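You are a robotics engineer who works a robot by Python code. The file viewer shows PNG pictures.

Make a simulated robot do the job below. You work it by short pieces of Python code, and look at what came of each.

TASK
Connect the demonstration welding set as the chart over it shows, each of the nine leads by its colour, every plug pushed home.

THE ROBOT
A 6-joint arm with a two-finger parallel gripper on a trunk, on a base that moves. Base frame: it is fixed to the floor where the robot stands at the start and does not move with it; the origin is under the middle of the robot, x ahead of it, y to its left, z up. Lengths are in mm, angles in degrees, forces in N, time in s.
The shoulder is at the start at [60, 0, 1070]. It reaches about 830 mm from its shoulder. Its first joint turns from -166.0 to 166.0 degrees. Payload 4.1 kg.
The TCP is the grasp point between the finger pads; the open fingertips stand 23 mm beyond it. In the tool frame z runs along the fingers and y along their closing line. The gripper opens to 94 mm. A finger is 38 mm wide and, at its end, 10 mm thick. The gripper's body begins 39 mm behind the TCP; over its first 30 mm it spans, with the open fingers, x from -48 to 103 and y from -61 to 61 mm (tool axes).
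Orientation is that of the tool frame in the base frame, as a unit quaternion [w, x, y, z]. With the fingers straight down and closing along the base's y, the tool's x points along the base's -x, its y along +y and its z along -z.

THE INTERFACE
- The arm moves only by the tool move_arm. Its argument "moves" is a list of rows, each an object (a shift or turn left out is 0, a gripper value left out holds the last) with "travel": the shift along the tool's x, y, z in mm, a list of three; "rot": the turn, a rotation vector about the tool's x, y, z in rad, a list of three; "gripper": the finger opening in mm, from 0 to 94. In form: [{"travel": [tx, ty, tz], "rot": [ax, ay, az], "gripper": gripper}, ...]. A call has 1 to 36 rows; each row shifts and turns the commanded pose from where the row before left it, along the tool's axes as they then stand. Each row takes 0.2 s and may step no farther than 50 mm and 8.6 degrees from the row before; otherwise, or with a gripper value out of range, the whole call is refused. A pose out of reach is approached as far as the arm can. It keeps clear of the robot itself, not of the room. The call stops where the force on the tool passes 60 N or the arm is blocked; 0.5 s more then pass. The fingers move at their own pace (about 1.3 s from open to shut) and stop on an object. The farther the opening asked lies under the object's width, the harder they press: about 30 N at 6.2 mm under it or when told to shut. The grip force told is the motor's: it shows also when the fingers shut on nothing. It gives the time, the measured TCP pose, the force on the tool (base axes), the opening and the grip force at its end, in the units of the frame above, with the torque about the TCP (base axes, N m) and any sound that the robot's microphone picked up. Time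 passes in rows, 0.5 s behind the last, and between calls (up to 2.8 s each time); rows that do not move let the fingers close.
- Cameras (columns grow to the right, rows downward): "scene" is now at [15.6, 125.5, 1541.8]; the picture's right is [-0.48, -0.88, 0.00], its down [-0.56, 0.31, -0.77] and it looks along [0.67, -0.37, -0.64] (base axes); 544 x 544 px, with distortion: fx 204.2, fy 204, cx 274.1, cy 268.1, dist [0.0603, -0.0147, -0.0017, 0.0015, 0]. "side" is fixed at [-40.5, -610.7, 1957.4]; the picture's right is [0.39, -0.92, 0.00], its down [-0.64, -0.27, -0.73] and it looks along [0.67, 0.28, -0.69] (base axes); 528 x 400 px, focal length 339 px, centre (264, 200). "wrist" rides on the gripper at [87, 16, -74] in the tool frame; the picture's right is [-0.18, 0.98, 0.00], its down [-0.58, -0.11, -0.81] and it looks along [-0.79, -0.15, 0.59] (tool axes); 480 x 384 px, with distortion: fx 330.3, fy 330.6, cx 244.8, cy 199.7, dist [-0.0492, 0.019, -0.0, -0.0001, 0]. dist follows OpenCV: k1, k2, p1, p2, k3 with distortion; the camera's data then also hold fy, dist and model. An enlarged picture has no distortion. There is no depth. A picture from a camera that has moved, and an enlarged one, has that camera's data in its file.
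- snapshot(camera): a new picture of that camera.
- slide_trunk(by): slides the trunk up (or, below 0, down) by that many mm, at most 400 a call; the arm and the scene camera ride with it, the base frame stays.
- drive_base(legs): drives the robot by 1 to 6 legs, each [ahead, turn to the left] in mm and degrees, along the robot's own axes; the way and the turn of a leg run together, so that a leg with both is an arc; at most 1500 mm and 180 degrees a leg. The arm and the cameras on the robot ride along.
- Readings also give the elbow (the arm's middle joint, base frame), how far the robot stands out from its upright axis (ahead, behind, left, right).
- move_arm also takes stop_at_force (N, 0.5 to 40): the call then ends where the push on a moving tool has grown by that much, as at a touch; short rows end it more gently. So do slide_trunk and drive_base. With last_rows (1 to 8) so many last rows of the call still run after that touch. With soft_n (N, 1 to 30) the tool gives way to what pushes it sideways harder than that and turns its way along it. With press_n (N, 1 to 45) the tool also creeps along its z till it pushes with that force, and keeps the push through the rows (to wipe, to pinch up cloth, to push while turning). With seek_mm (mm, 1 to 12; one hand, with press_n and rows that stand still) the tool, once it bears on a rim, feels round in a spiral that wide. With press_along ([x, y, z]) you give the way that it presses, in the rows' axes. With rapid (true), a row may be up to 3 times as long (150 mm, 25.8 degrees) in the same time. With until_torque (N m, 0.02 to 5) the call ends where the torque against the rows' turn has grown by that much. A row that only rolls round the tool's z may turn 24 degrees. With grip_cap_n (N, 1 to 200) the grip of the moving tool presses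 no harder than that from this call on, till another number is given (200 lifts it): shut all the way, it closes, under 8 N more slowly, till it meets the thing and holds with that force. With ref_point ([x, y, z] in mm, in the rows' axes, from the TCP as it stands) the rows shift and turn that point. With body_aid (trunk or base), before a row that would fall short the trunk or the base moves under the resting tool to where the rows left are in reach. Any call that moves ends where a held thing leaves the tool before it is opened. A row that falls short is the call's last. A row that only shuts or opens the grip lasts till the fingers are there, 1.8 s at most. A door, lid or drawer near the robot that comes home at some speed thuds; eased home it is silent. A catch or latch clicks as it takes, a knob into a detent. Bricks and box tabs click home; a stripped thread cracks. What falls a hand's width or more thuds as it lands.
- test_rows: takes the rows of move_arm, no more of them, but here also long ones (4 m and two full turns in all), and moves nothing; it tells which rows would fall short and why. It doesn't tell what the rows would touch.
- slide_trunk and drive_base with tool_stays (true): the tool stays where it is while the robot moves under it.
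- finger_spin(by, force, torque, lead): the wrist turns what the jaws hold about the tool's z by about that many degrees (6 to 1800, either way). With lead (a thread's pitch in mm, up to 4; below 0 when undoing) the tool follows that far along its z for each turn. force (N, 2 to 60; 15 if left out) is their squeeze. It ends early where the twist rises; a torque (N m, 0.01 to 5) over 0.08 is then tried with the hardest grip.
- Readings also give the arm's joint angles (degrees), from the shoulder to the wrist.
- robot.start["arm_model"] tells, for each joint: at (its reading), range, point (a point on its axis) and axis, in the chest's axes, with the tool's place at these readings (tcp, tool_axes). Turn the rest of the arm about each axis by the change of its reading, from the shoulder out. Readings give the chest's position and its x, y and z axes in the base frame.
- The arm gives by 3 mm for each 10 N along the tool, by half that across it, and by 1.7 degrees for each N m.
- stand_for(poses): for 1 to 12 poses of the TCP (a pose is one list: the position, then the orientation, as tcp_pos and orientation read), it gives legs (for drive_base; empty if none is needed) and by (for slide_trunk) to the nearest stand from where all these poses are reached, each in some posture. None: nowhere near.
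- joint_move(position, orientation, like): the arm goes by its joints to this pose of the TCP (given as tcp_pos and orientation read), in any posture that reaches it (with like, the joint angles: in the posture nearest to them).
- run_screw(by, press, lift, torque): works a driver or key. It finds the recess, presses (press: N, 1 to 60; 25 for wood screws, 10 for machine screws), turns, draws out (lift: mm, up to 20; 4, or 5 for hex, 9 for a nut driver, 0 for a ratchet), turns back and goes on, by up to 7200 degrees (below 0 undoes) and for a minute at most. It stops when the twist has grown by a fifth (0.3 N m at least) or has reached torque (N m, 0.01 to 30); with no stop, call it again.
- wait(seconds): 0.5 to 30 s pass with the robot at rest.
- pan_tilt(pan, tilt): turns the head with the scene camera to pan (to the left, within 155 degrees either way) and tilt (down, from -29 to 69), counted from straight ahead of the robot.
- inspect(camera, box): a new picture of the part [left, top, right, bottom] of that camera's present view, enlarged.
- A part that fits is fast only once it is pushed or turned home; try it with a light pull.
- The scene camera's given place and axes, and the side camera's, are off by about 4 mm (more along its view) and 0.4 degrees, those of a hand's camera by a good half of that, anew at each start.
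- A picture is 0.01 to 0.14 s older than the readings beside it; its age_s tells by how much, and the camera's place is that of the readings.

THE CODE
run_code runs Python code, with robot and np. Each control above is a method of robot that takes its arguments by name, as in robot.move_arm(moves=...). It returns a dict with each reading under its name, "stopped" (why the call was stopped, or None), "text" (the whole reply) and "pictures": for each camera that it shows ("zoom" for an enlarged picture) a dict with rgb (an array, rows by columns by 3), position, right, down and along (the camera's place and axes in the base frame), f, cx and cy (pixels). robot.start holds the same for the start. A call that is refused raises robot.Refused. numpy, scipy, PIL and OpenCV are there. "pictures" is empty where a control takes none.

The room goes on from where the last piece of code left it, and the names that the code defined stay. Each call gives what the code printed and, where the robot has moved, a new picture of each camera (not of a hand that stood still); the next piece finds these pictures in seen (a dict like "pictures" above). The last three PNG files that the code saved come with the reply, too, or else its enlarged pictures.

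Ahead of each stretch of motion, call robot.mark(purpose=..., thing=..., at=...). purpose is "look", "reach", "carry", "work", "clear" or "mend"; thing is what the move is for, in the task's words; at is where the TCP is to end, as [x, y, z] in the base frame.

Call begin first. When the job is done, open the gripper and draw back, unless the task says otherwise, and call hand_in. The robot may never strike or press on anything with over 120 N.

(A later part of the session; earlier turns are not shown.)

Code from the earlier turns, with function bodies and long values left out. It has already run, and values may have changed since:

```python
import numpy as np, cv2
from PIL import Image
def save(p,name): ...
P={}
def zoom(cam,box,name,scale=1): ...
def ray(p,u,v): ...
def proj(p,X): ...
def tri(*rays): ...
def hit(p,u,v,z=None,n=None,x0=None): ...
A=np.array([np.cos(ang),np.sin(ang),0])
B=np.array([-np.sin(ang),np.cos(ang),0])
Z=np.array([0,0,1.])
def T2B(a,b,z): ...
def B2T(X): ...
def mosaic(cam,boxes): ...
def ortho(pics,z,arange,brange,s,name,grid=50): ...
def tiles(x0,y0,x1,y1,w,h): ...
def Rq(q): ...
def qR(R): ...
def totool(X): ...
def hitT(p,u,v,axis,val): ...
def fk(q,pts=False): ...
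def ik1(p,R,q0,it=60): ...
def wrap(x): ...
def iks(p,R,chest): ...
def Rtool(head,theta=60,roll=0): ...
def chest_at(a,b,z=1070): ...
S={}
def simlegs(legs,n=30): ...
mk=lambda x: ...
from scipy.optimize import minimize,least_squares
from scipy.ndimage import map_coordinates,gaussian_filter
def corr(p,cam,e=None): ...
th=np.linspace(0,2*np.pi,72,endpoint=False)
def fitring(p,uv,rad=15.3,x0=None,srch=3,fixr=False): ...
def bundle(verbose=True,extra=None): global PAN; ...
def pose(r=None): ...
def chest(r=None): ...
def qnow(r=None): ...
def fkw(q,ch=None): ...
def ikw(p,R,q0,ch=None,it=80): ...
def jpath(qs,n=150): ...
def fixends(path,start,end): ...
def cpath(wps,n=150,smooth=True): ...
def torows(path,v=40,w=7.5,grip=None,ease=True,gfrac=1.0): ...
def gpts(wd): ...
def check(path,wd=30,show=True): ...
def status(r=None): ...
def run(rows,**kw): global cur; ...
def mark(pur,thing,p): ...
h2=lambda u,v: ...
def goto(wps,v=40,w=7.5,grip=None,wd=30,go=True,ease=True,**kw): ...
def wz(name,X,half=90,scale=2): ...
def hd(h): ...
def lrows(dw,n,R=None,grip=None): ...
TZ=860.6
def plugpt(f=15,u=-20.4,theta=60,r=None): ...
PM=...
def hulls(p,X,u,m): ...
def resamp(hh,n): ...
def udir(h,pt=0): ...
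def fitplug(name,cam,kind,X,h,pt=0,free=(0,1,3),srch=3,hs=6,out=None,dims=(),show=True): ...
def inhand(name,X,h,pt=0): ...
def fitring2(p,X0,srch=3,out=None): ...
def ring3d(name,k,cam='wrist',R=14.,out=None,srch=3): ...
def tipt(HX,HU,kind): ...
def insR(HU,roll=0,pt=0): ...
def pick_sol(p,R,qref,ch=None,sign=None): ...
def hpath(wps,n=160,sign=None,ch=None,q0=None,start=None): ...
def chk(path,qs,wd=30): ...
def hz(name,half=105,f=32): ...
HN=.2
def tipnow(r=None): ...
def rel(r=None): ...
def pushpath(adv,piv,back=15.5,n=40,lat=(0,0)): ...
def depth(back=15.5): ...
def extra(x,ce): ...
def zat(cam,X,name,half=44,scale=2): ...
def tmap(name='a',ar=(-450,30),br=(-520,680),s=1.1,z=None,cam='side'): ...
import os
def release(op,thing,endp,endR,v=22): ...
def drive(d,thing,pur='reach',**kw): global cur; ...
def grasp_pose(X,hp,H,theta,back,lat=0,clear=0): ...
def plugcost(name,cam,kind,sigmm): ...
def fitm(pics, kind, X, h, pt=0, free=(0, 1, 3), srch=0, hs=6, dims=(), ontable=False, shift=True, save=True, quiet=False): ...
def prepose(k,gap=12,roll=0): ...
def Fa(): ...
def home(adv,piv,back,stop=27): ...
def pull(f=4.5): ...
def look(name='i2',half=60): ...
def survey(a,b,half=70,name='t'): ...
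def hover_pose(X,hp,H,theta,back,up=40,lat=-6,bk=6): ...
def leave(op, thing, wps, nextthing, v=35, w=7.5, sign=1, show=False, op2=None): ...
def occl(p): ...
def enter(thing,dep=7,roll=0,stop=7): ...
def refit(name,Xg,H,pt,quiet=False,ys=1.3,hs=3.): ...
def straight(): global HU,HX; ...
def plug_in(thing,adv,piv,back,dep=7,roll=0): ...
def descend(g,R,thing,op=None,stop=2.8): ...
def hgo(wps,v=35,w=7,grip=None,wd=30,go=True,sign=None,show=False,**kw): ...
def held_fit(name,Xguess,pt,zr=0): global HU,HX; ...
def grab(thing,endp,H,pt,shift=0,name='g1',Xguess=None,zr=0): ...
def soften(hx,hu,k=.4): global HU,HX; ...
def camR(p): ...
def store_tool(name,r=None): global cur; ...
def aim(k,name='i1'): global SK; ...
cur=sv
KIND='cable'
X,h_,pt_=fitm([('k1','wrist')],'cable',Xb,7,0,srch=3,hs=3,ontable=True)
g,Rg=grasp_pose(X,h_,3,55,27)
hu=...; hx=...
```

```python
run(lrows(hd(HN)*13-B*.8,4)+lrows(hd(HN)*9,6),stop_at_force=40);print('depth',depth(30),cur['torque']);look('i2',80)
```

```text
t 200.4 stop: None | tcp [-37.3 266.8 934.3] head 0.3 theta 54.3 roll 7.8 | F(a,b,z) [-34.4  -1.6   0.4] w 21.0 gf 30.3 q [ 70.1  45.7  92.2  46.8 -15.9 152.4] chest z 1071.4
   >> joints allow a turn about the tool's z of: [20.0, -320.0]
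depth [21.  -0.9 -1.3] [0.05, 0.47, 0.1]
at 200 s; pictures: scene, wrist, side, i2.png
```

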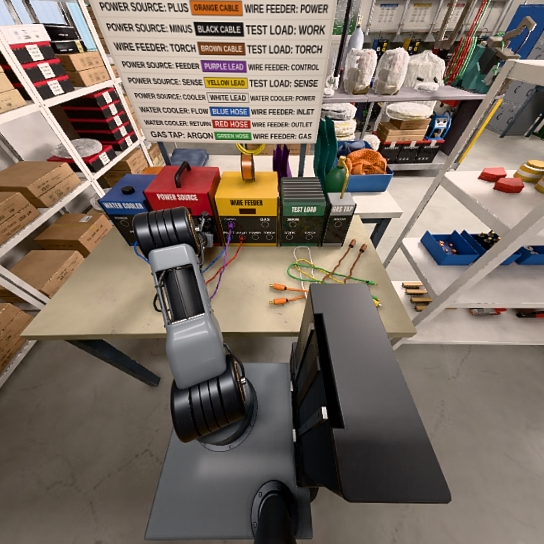

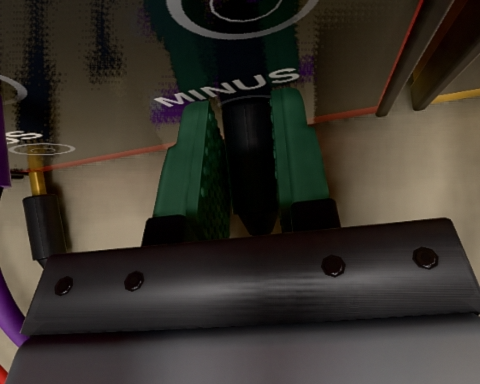

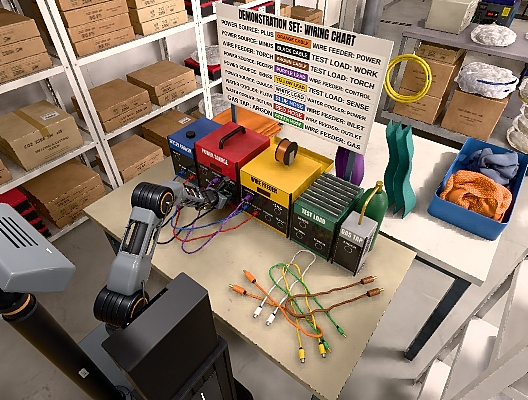

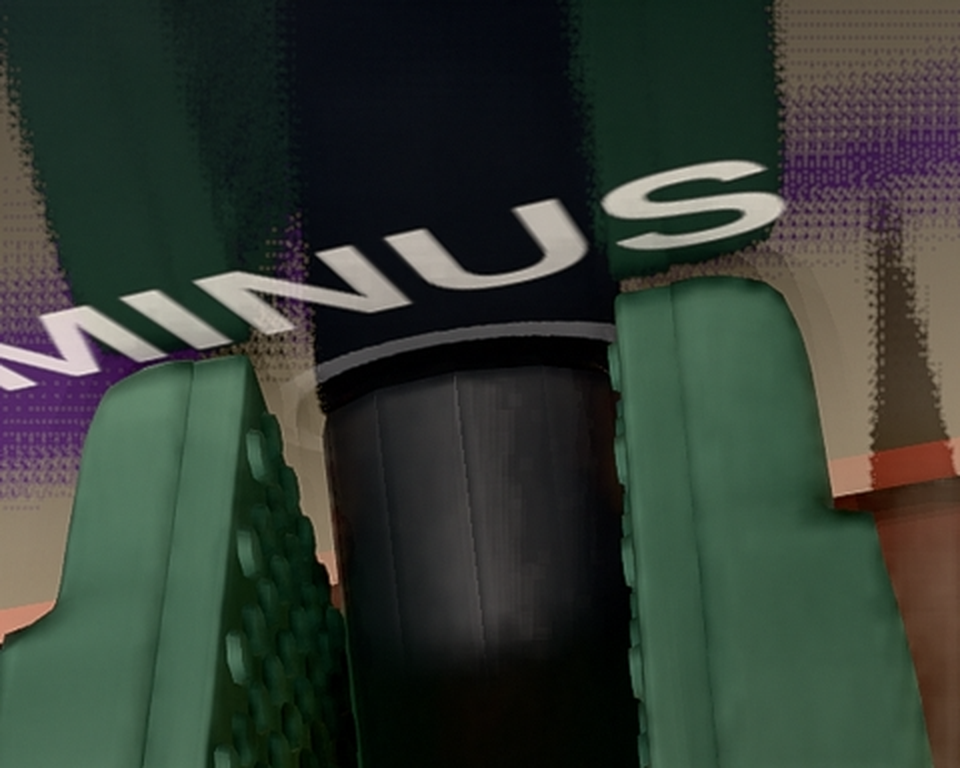

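```python
def gapview(name,k,kind,cam='wrist',out='a',gaps=(0,2),srch=4):
    p=corr(P[name],cam);m=PM[kind];X0=T2B(*S[k]);gray=gaussian_filter(p['rgb'].astype(float).min(2),.8)
    tt=np.radians(np.linspace(55,125,30))
    def pts(x,rr,t=tt): return proj(p,X0+x[0]*B+x[1]*A+np.outer(rr*np.cos(t),B)+np.outer(rr*np.sin(t),Z))
    def val(x,rr): q=pts(x,rr);return map_coordinates(gray,[q[:,1],q[:,0]],order=1,mode='nearest')
    f=lambda x:-np.mean(val(x,12.9)+val(x,14.6)-val(x,12.1)-val(x,15.4))
    x=min(([i,j] for i in np.arange(-srch,srch,.5) for j in np.arange(-srch,srch,.25)),key=f);x=minimize(f,x,method='Nelder-Mead').x
    C=X0+x[0]*B+x[1]*A;im=cv2.resize(p['rgb'],None,fx=2,fy=2,interpolation=cv2.INTER_CUBIC);im=(255*(im/255.)**.6).astype(np.uint8)
    for rr in(12.5,15): cv2.polylines(im,[((pts(x,rr,th)*2+.5)*16).astype(np.int32)],True,(0,255,255),1,cv2.LINE_AA,4)
    for g_,col in zip(gaps,((255,255,0),(255,0,0))):
        for hh in hulls(p,C-hd(HN)*g_,hd(HN),m)[1:2]: cv2.polylines(im,[((hh*2+.5)*16).astype(np.int32)],True,col,1,cv2.LINE_AA,4)
    Image.fromarray(im).save(out+'.png');print(x)
gapview('i2','PS.MINUS','cable',out='a');gapview('i3','PS.MINUS','cable',out='b')
zat('side',T2B(-25,135,955),'c',22)
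```

```text
[-0.7  1.1]
[-1.3  1.1]
at 200 s; pictures: a.png, b.png, c.png
```

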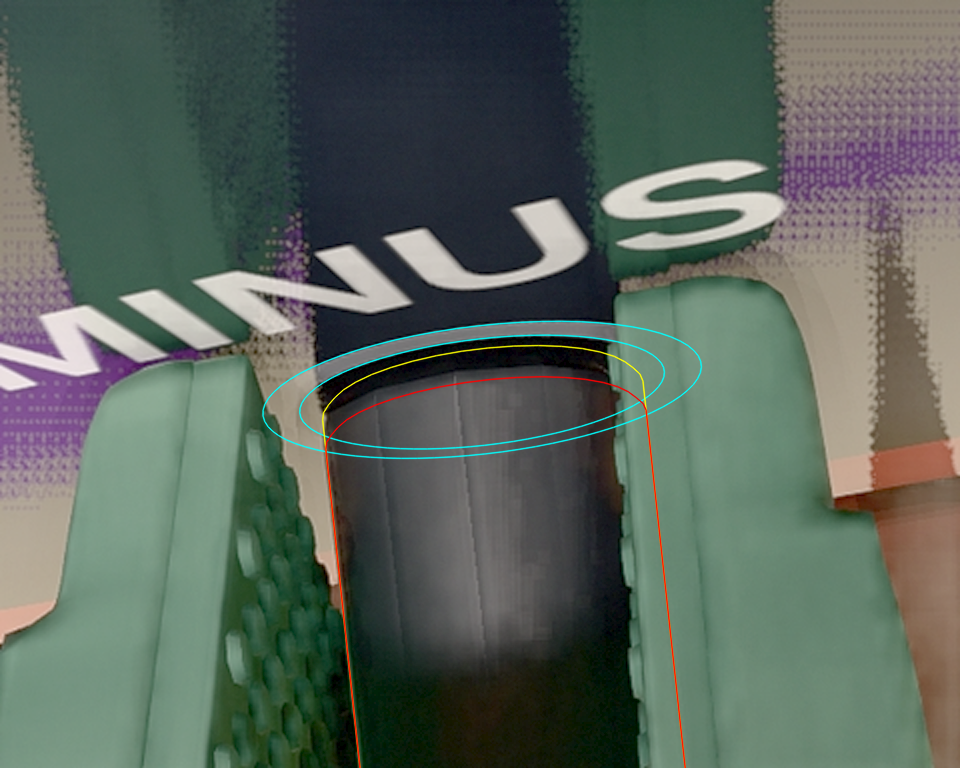

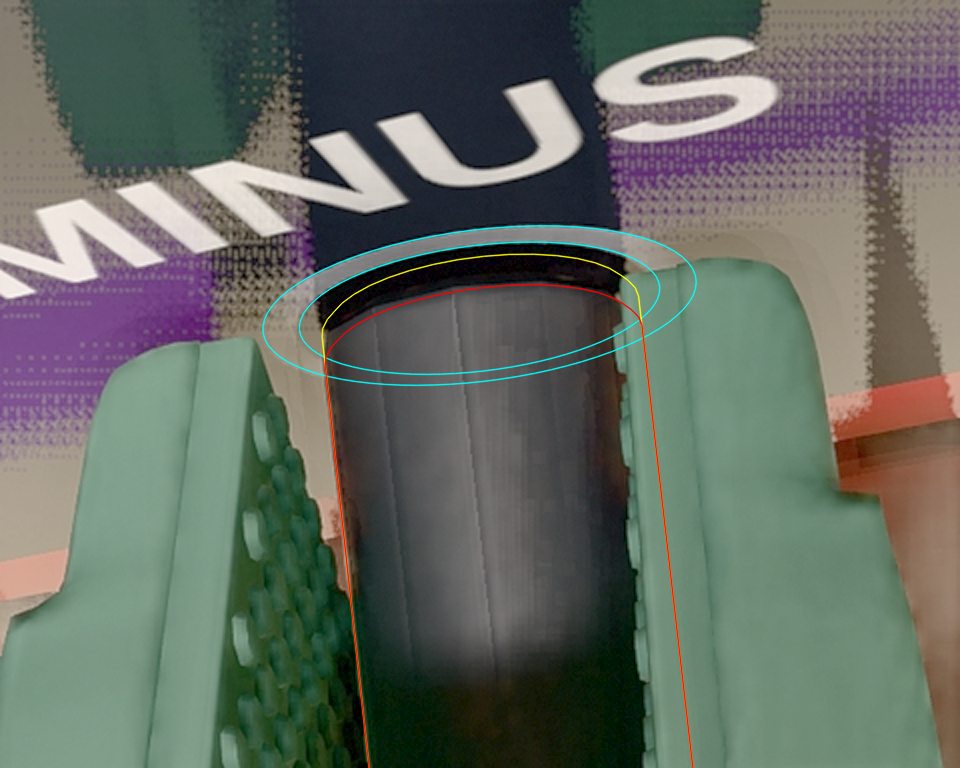

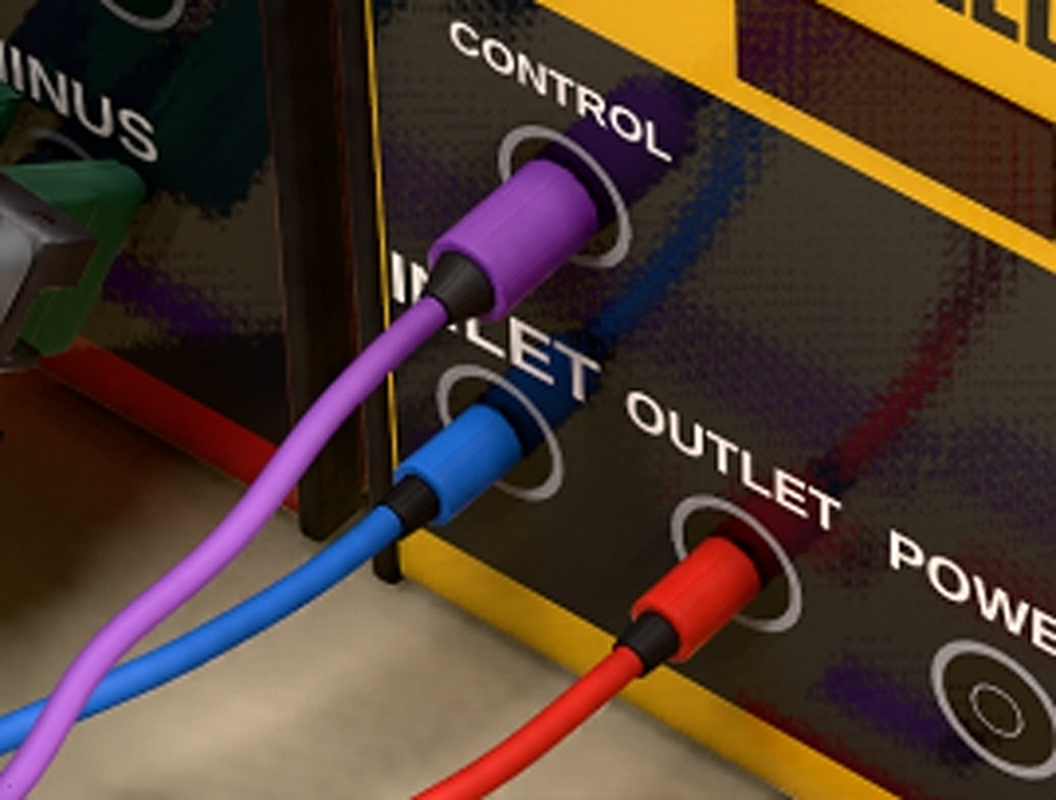

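```python
def seat(name,k,kind,cam):
    p=corr(P[name],cam);m=PM[kind]
    C,rr,hw,sc_=fitring2(p,T2B(*S[k]),3)
    c=plugcost(name,cam,kind,.25)[0](C)
    gs=np.arange(-2,8,.1);cs=[c(C-hd(HN)*g_,hd(HN),dict(m,pl=.71,pr=.8)) for g_ in gs]
    g_=gs[int(np.argmin(cs))];print(k,'ring r %.2f score %.0f apparent gap %.1f'%(rr,sc_,g_));return C,g_
im=cv2.resize(P['c']['rgb'],None,fx=2,fy=2,interpolation=cv2.INTER_CUBIC);p=corr(P['c'],'side')
for k,kind in(('WF.CONTROL','lead'),('WF.INLET','hose'),('WF.OUTLET','hose')):
    C,g_=seat('c',k,kind,'side')
    for hh in hulls(p,C,hd(HN),PM[kind])[1:]: cv2.polylines(im,[((hh*2+.5)*16).astype(np.int32)],True,(255,255,0),1,cv2.LINE_AA,4)
    cv2.polylines(im,[((proj(p,C+np.outer(13.75*np.cos(th),B)+np.outer(13.75*np.sin(th),Z))*2+.5)*16).astype(np.int32)],True,(0,255,255),1,cv2.LINE_AA,4)
Image.fromarray(im).save('a.png')
```

```text
WF.CONTROL ring r 13.88 score 38 apparent gap 0.8
WF.INLET ring r 13.84 score 37 apparent gap 1.3
WF.OUTLET ring r 13.85 score 41 apparent gap 1.3
at 200 s; pictures: a.png
```

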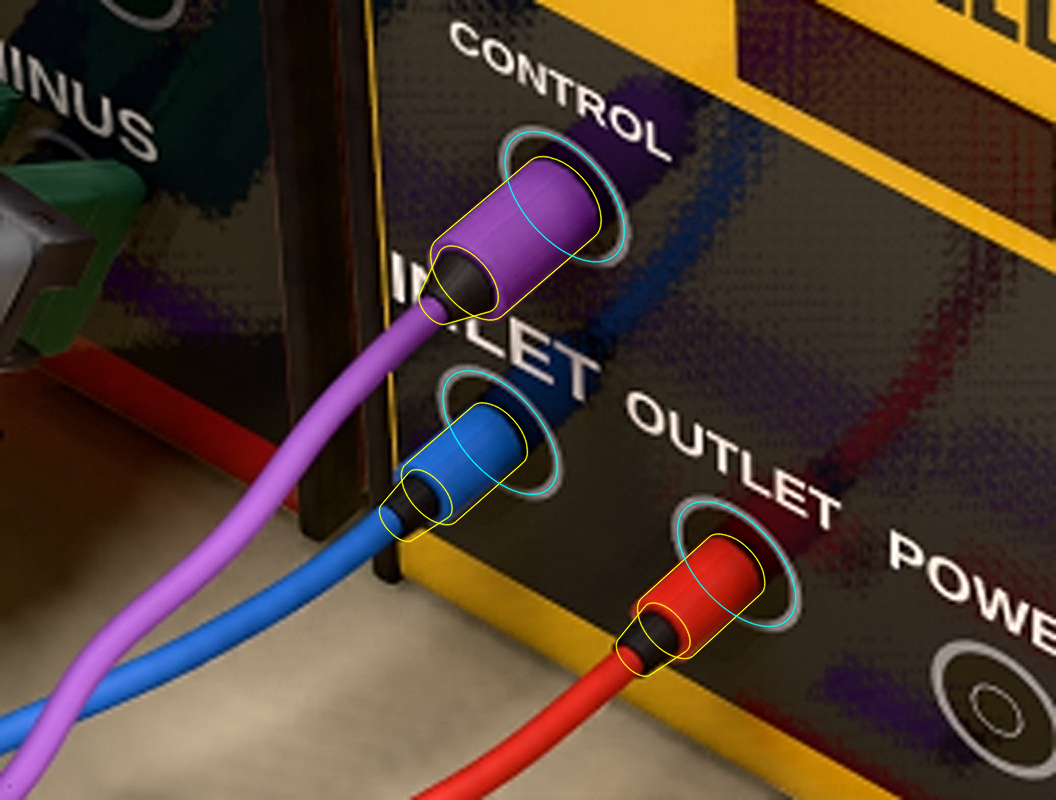

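```python
run(lrows(-hd(HN)*Fa()/2.15,3)+[{}]);look('i2',80);gapview('i2','PS.MINUS','cable',out='b');os.remove('i2.png')
s=corr(robot.snapshot(camera='wrist')['pictures']['wrist'],'wrist')
Xg=hit(s,40,196,z=TZ+11);print(B2T(Xg),B2T(hit(s,47,255,z=TZ+11)))
wz('k0',Xg,110);Xb,hb,pb_=fitm([('k0','wrist')],'cable',Xg,-8,0,srch=6,hs=8,ontable=True)
```

```text
t 201.6 stop: None | tcp [-37.7 266.9 933.8] head 0.0 theta 55.3 roll 8.0 | F(a,b,z) [ 1.8 -0.9 -1.3] w 21.0 gf 29.9 q [ 69.7  45.1  93.7  43.7 -17.9 156.1] chest z 1069.7
   >> joints allow a turn about the tool's z of: [10.0, -330.0]
[-1.   0.6]
[-23.8 436.4 871.6] [-65.1 434.8 871.6]
k0 barrel front [-26.2 436.  871.6] head 6.2 pitch 0.0 score 4.10 {} []
at 202 s; pictures: scene, wrist, side, b.png, fit_k0.png
```

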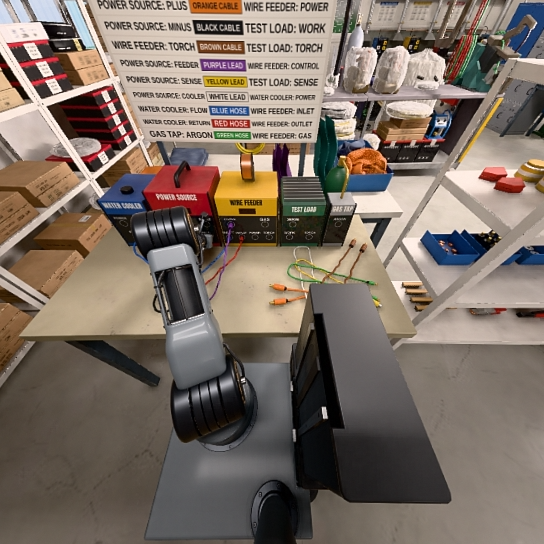

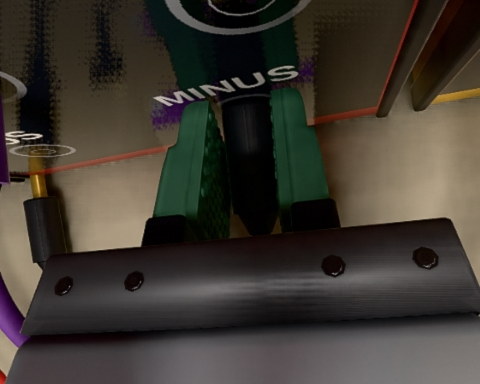

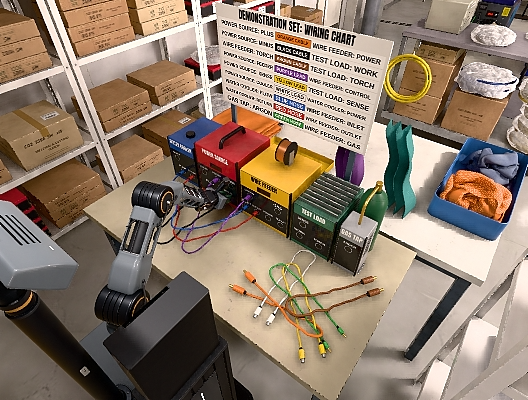

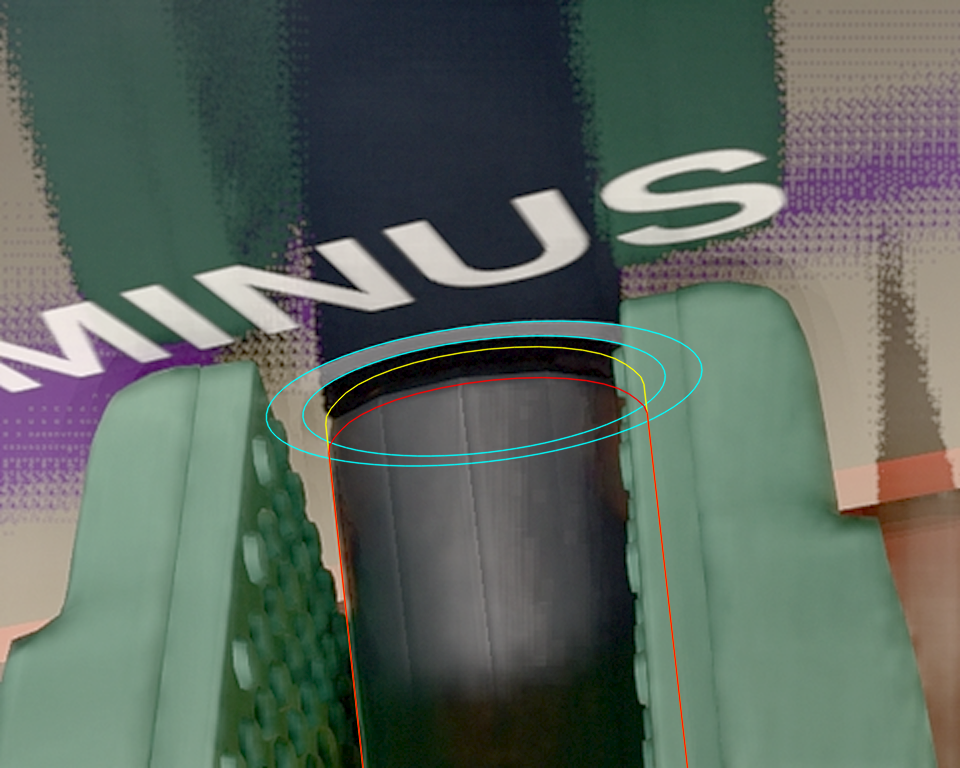

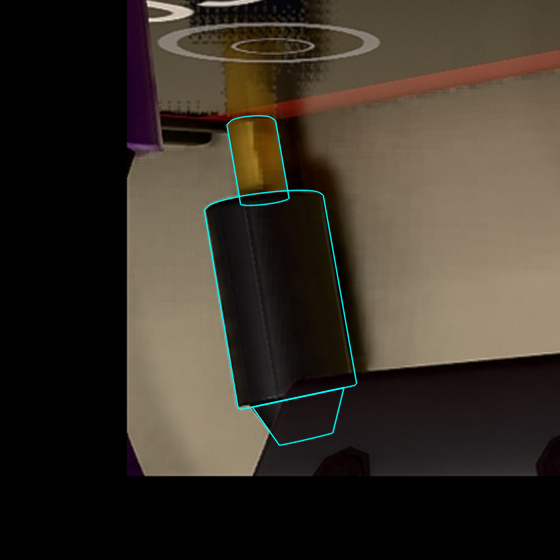

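```python
hv=hover_pose(Xb,hb,3,55,27,lat=-4,bk=3);print(iks(*hv,chest()));p,R=pose()
leave(32,'black cable, first plug',[(T2B(-90,268,1020),None),(T2B(-95,335,1062),None),(T2B(-75,425,1020),None),(hv[0]+Z*35,hv[1]),hv],'black cable, second plug',v=26)
wz('k1',Xb-hd(hb)*14,115);X,h_,pt_=fitm([('k1','wrist')],'cable',Xb,hb,0,srch=3,hs=3,ontable=True)
zoom('side',[130,150,290,272],'c',2)
```

```text
[array([ 52.3,  54.6,  75.8, -89.9,  28. , -68.3]), array([ 52.3,  54.6,  75.8,  90.1, -28. , 111.7])]
panel gap f/b, table gap f/b [-0.8 20.1 39.4 58.7] limit margin 16.5 j1 max 70 end q [ 52.3  54.6  75.8  90.1 -28.  111.7]
t 202.3 stop: None | tcp [-40.8 265.9 935.3] head 0.0 theta 55.3 roll 8.0 | F(a,b,z) [ 0.9  0.6 -0.6] w 31.9 gf 0.1 q [ 69.8  44.9  93.9  43.6 -17.9 156.1] chest z 1069.7
   >> mean force: [1.07, -0.35, -0.73]
   >> joints allow a turn about the tool's z of: [10.0, -330.0]
t 206.1 stop: None | tcp [-64.6 428.3 927.9] head 2.9 theta 55.0 roll -0.1 | F(a,b,z) [ 0.9 -0.1 -0.3] w 31.9 gf 0.1 q [ 52.3  54.7  75.8  89.9 -28.2 111.9] chest z 1069.7
   >> joints allow a turn about the tool's z of: [60.0, -280.0]
k1 barrel front [-25.  438.8 871.6] head 5.6 pitch 0.0 score 5.22 {} []
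at 206 s; pictures: scene, wrist, side, fit_k1.png, c.png
```

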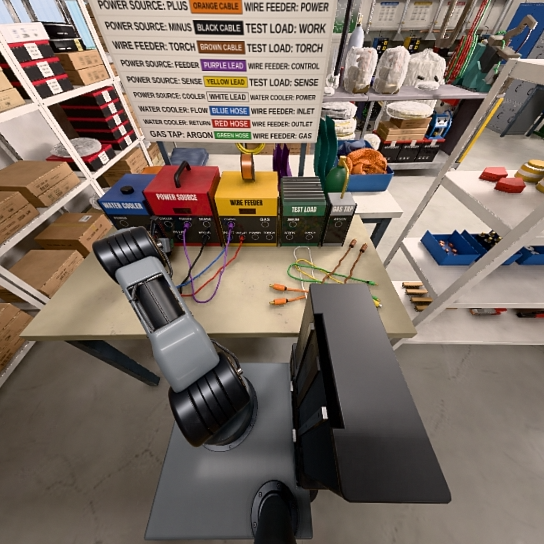

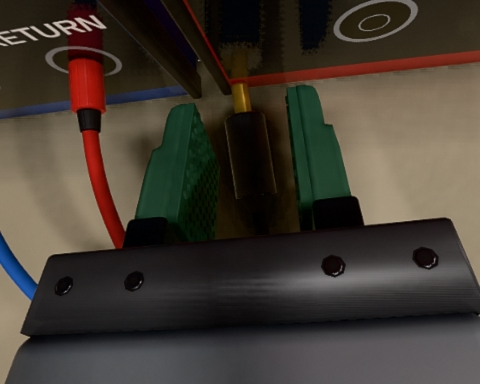

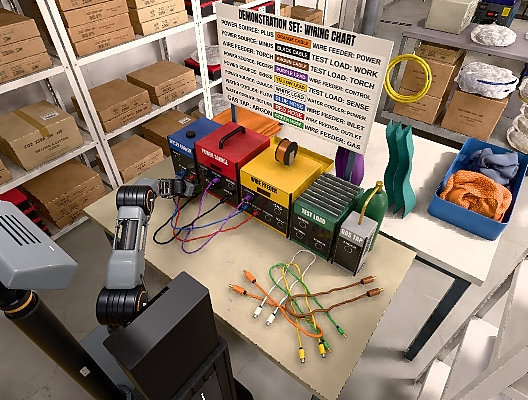

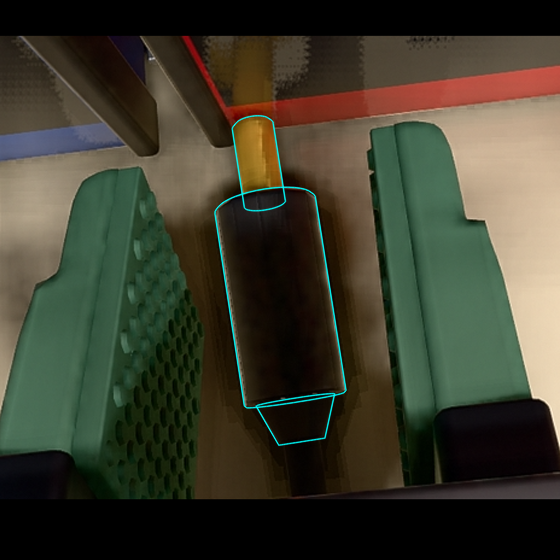

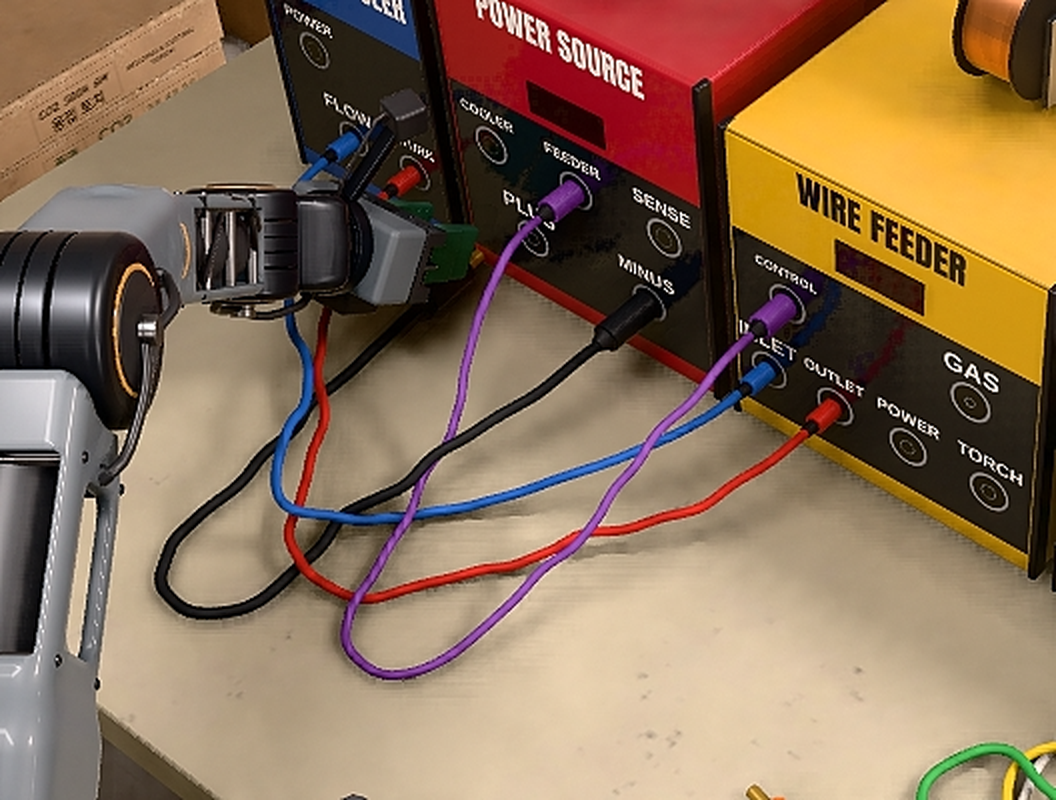

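```python
g,Rg=grasp_pose(X,h_,4,55,28)
if descend(g,Rg,'black cable, second plug',stop=4):
    grab('black cable, second plug to TEST LOAD: WORK',T2B(-70,-109,940),4,0,Xguess=X)
    assert 19<cur['width']<23
    straight();p,R=pose()
    hgo([(p+Z*45-A*10,Rtool(3,56)),(T2B(-110,415,1150),None),(T2B(-150,350,1400),Rtool(10,92))],v=26,w=5,wd=22,sign=1,show=True)
    zoom('side',[120,100,320,282],'c',2)
```

```text
t 209.1 stop: stopped in row 13: the force on the tool changed by as much as was asked; the commanded pose now lies on the row's line, as far along as the tool got | tcp [-62.9 435.5 889.2] head 4.0 theta 54.9 roll -0.0 | F(a,b,z) [0.6 0.3 1.2] w 31.9 gf 0.1 q [ 52.1  60.   73.2  84.3 -27.6 117.7] chest z 1069.7
   >> joints allow a turn about the tool's z of: [50.0, -290.0]
   >> stopped in row 13: the force on the tool changed by as much as was asked; the commanded pose now lies on the row's line, as far along as the tool got
above aim by 0.4
t 210.2 stop: None | tcp [-62.9 435.5 889.2] head 4.1 theta 54.9 roll 0.0 | F(a,b,z) [-0.6  0.7  0.2] w 21.0 gf 30.0 q [ 52.1  60.   73.2  84.4 -27.6 117.6] chest z 1069.7
   >> mean force: [0.78, -0.13, 0.44]
   >> joints allow a turn about the tool's z of: [50.0, -290.0]
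g1 [6.25, -0.1, 38.83] [0.575, -0.013, 0.818] corner ahead of barrel -5.6 score 3.60
panel gap f/b, table gap f/b [21.9 41.9 -0.7 18.7] limit margin 55.3 j1 max 54 end q [ 53.7   5.1  88.3  78.9 -27.1 101.4]
[[ -61.1  434.3  888.8   54.9   52.3   60.3   72.6   85.1  -27.5  116.7]
 [ -72.4  434.   940.6   56.2   51.3   52.8   77.6   88.4  -29.1  113.6]
 [ -82.3  430.5  992.8   58.4   51.    45.3   82.5   88.4  -29.1  111.5]
 [ -91.5  426.1 1045.1   61.1   50.8   38.4   86.1   88.2  -29.1  109.5]
 [-100.6  420.9 1097.3   64.4   50.6   32.    88.8   88.   -29.1  107.6]
 [-109.8  415.1 1149.    68.1   50.5   26.2   90.5   87.5  -28.9  105.9]
 [-118.9  407.3 1200.4   72.2   50.6   20.8   91.4   86.7  -28.8  104.3]
 [-127.4  396.1 1251.5   76.7   51.    15.9   91.7   85.5  -28.5  103.1]
 [-135.4  382.2 1302.3   81.5   51.6   11.6   91.3   83.8  -28.2  102.2]
 [-143.   366.3 1352.9   86.8   52.6    7.9   90.1   81.6  -27.7  101.6]]
t 215.3 stop: None | tcp [-154.8  348.7 1398.6] head 10.3 theta 92.4 roll 0.0 | F(a,b,z) [-0.5  1.4 -1.5] w 21.0 gf 30.2 q [ 53.6   4.3  89.6  77.2 -27.2 103.3] chest z 1069.7
   >> joints allow a turn about the tool's z of: [70.0, -270.0]
at 216 s; pictures: scene, wrist, side, g1.png, c.png
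```

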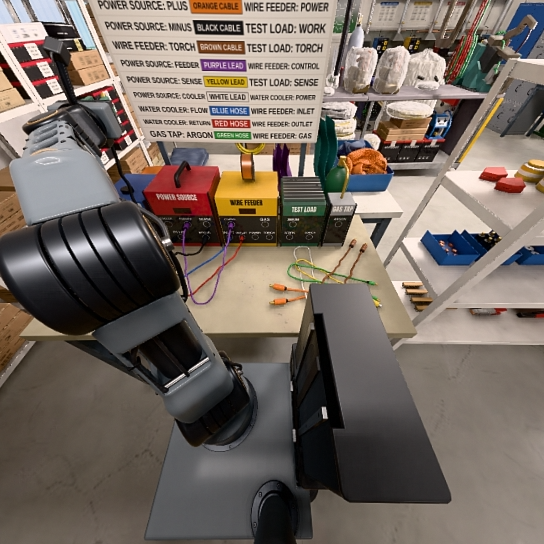

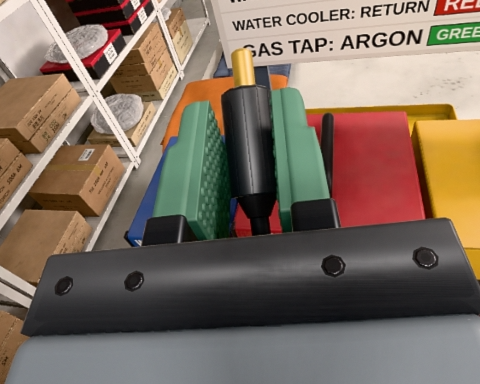

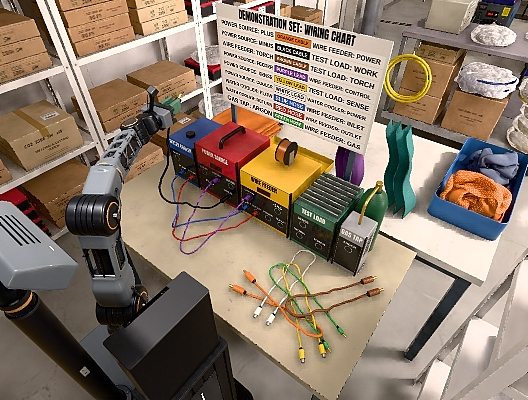

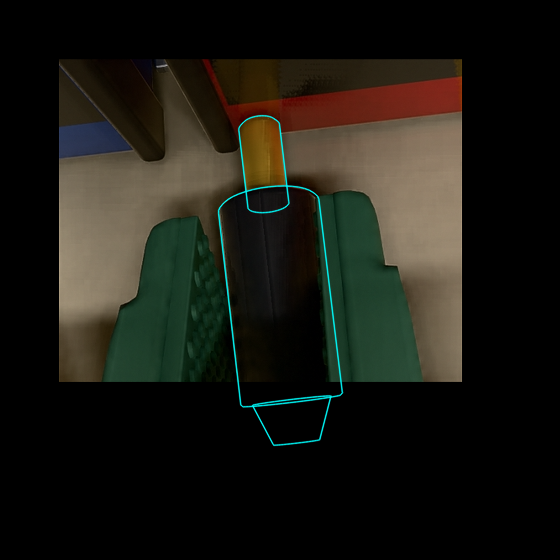

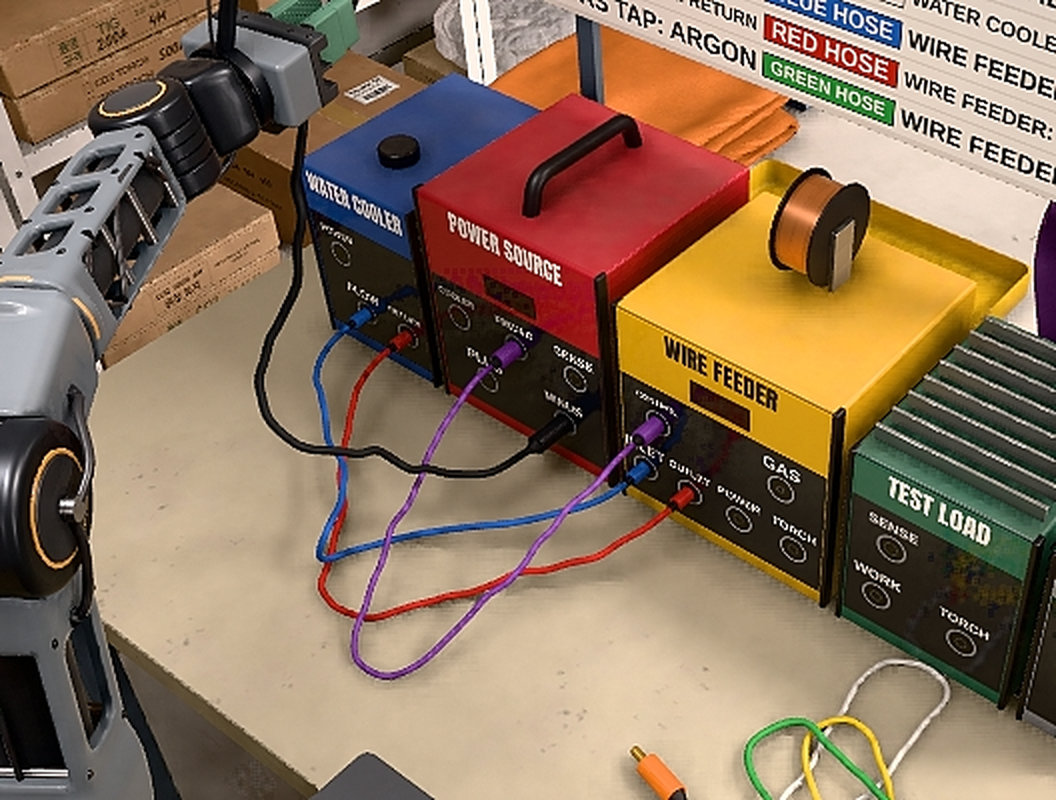

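```python
pre=prepose('TL.WORK');print(iks(*pre,chest()))
hgo([(T2B(-175,150,1375),None),(T2B(-185,-70,1230),None),(T2B(-150,-135,1050),None),(pre[0]-hd(HN)*25+Z*22-B*5,None),pre],v=28,w=6,wd=22,sign=1,show=True)
hx,hu=aim('TL.WORK');zoom('side',[150,150,350,302],'c',2)
```

```text
[array([114. ,  41.4, 100.4, 125. ,  23.9,  38.3]), array([ 114. ,   41.4,  100.4,  -55. ,  -23.9, -141.7])]
panel gap f/b, table gap f/b [35.6 56.5 46.7 66.1] limit margin 27.7 j1 max 118 end q [114.   41.4 100.4 125.   23.9  38.3]
[[-154.8  348.7 1398.6   92.4   53.6    4.1   89.9   77.   -27.1  103.4]
 [-164.4  265.5 1393.9   89.3   61.9   -4.8   98.8   81.8  -22.    96.9]
 [-172.1  186.9 1382.2   86.6   71.5  -10.9  105.5   86.6  -16.9   90.3]
 [-178.2  111.9 1363.9   83.9   81.9  -14.4  110.3   91.5  -11.7   83.8]
 [-185.6   35.3 1325.5   79.4   93.3  -15.4  115.3   96.3   -6.6   77.2]
 [-189.   -32.3 1273.2   73.5  103.5  -12.4  118.6  101.1   -1.5   70.7]
 [-182.3  -79.3 1215.8   67.6  110.4   -5.8  119.3  106.     3.7   64.1]
 [-167.6 -116.1 1141.9   61.   115.3    4.5  117.9  110.8    8.8   57.5]
 [-152.3 -135.  1062.7   55.5  117.8   16.1  115.5  115.6   13.9   51. ]
 [-122.4 -123.2  991.3   52.9  116.5   28.2  110.7  120.5   19.1   44.4]]
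t 222.1 stop: None | tcp [ -73.4 -107.4  934.6] head -0.2 theta 54.8 roll 0.2 | F(a,b,z) [-0.5  0.4  0. ] w 21.0 gf 30.3 q [113.9  41.3 100.7 125.5  23.7  38.2] chest z 1069.7
   >> joints allow a turn about the tool's z of: [130.0, -210.0]
i1 TL.WORK on plane [  -6.  -110.9  922.4] r 13.18 hw 1.24 score 75 by size [  -2.7 -110.4  916.9]
i1 [6.28, 0.12, 38.86] [0.574, -0.018, 0.818] corner ahead of barrel -5.7 score 3.80
tip moved in hand [ 0.  -0.5  0. ] tip rel [-14.9   1.6  -1.1]
at 222 s; pictures: scene, wrist, side, i1.png, c.png
```

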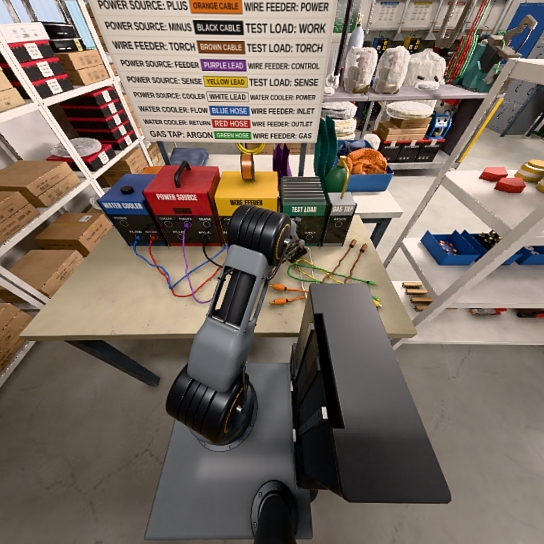

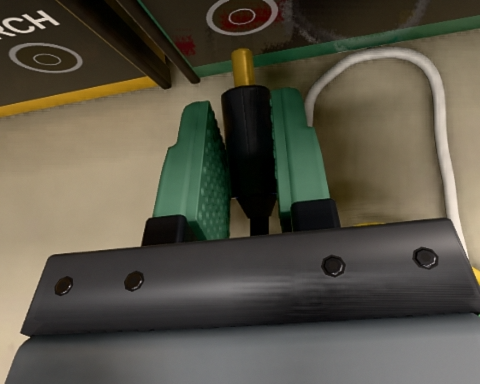

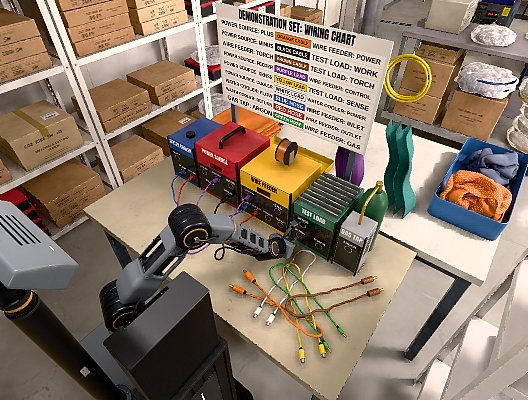

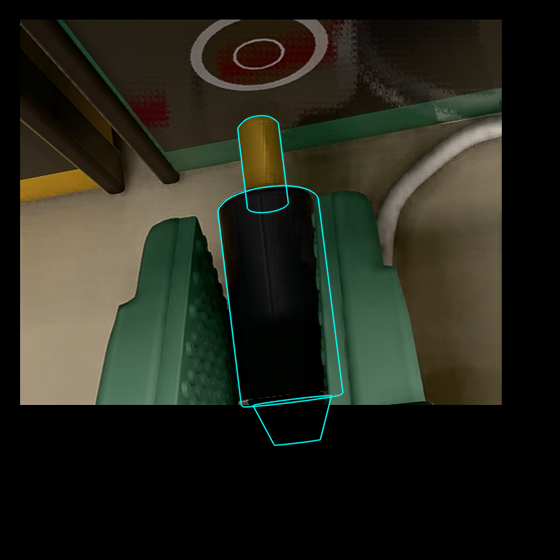

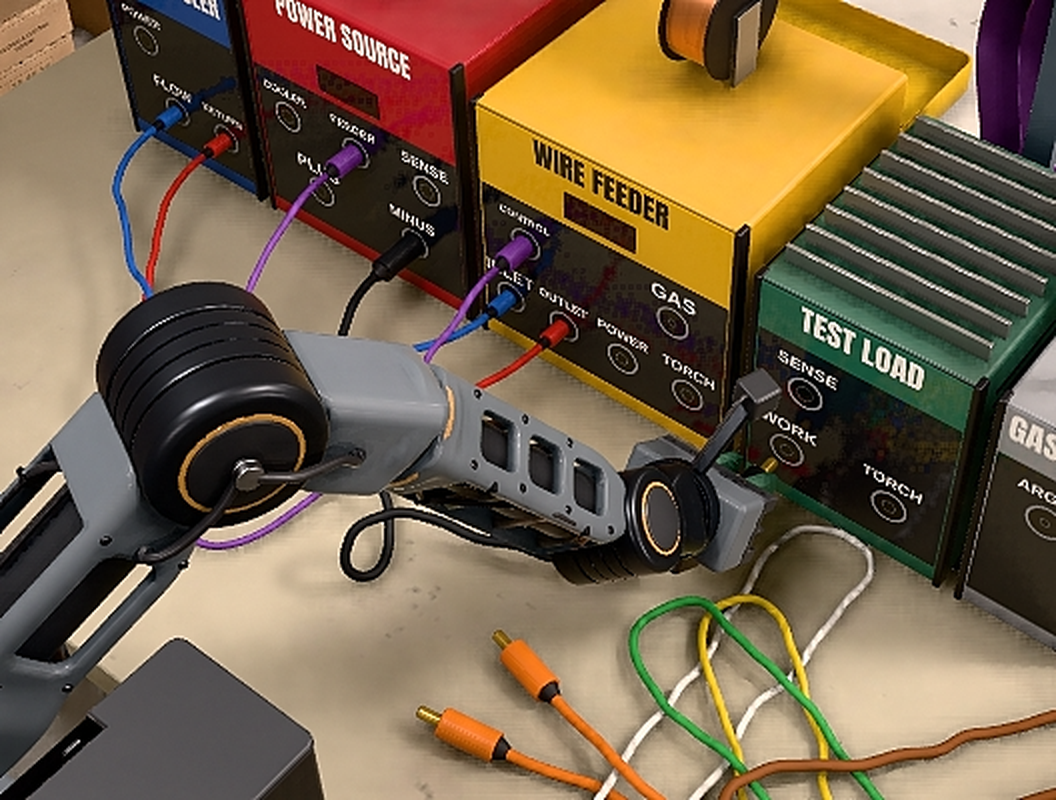

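```python
def plug_in(thing,adv,piv,back,dep=7,roll=0,key=None):
    cab=KIND=='cable'
    if enter(thing,dep,roll,stop=13 if cab else 8):
        home(adv,piv,back,stop=32 if cab else 27)
        if 'snap' in cur['text']: pull()
    look('i2',60 if KIND=='hose' else 80)
    if key: gapview('i2',key,KIND,out='i2')
soften(hx,hu)
plug_in('black cable, second plug into TEST LOAD: WORK',22.5,0,30,dep=9,key='TL.WORK')
survey(0,-420,90)
```

```text
t 224.2 stop: None | tcp [ -52.6 -110.5  936.2] head -0.2 theta 55.0 roll -0.2 | F(a,b,z) [-5.2  0.2 -2.1] w 21.0 gf 29.1 q [113.1  43.8  95.6 121.9  21.8  42.4] chest z 1069.2
   >> joints allow a turn about the tool's z of: [130.0, -210.0]
tip rel [ 4.  -0.1  1.2]
t 226.9 stop: None | tcp [ -38.5 -110.8  937.4] head 0.1 theta 53.8 roll -0.1 | F(a,b,z) [-29.5   1.7  -0.3] w 20.6 gf 30.1 q [112.4  45.9  91.2 115.3  19.6  49.6] chest z 1069.3
   >> joints allow a turn about the tool's z of: [120.0, -220.0]
   >> heard: snap
depth [17.8 -0.5  2.3] [0.24, 0.52, 0.08]
t 228.0 stop: None | tcp [ -38.8 -110.7  936.9] head 0.1 theta 55.1 roll -0.2 | F(a,b,z) [ 6.1 -1.5 -3. ] w 20.6 gf 29.8 q [112.6  45.3  92.7 120.5  21.1  44.3] chest z 1069.7
   >> mean force: [4.55, -2.86, -2.4]
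   >> joints allow a turn about the tool's z of: [130.0, -210.0]
[-1.8  3.9]
at 228 s; pictures: scene, wrist, side, i2.png, survey_t.png
```

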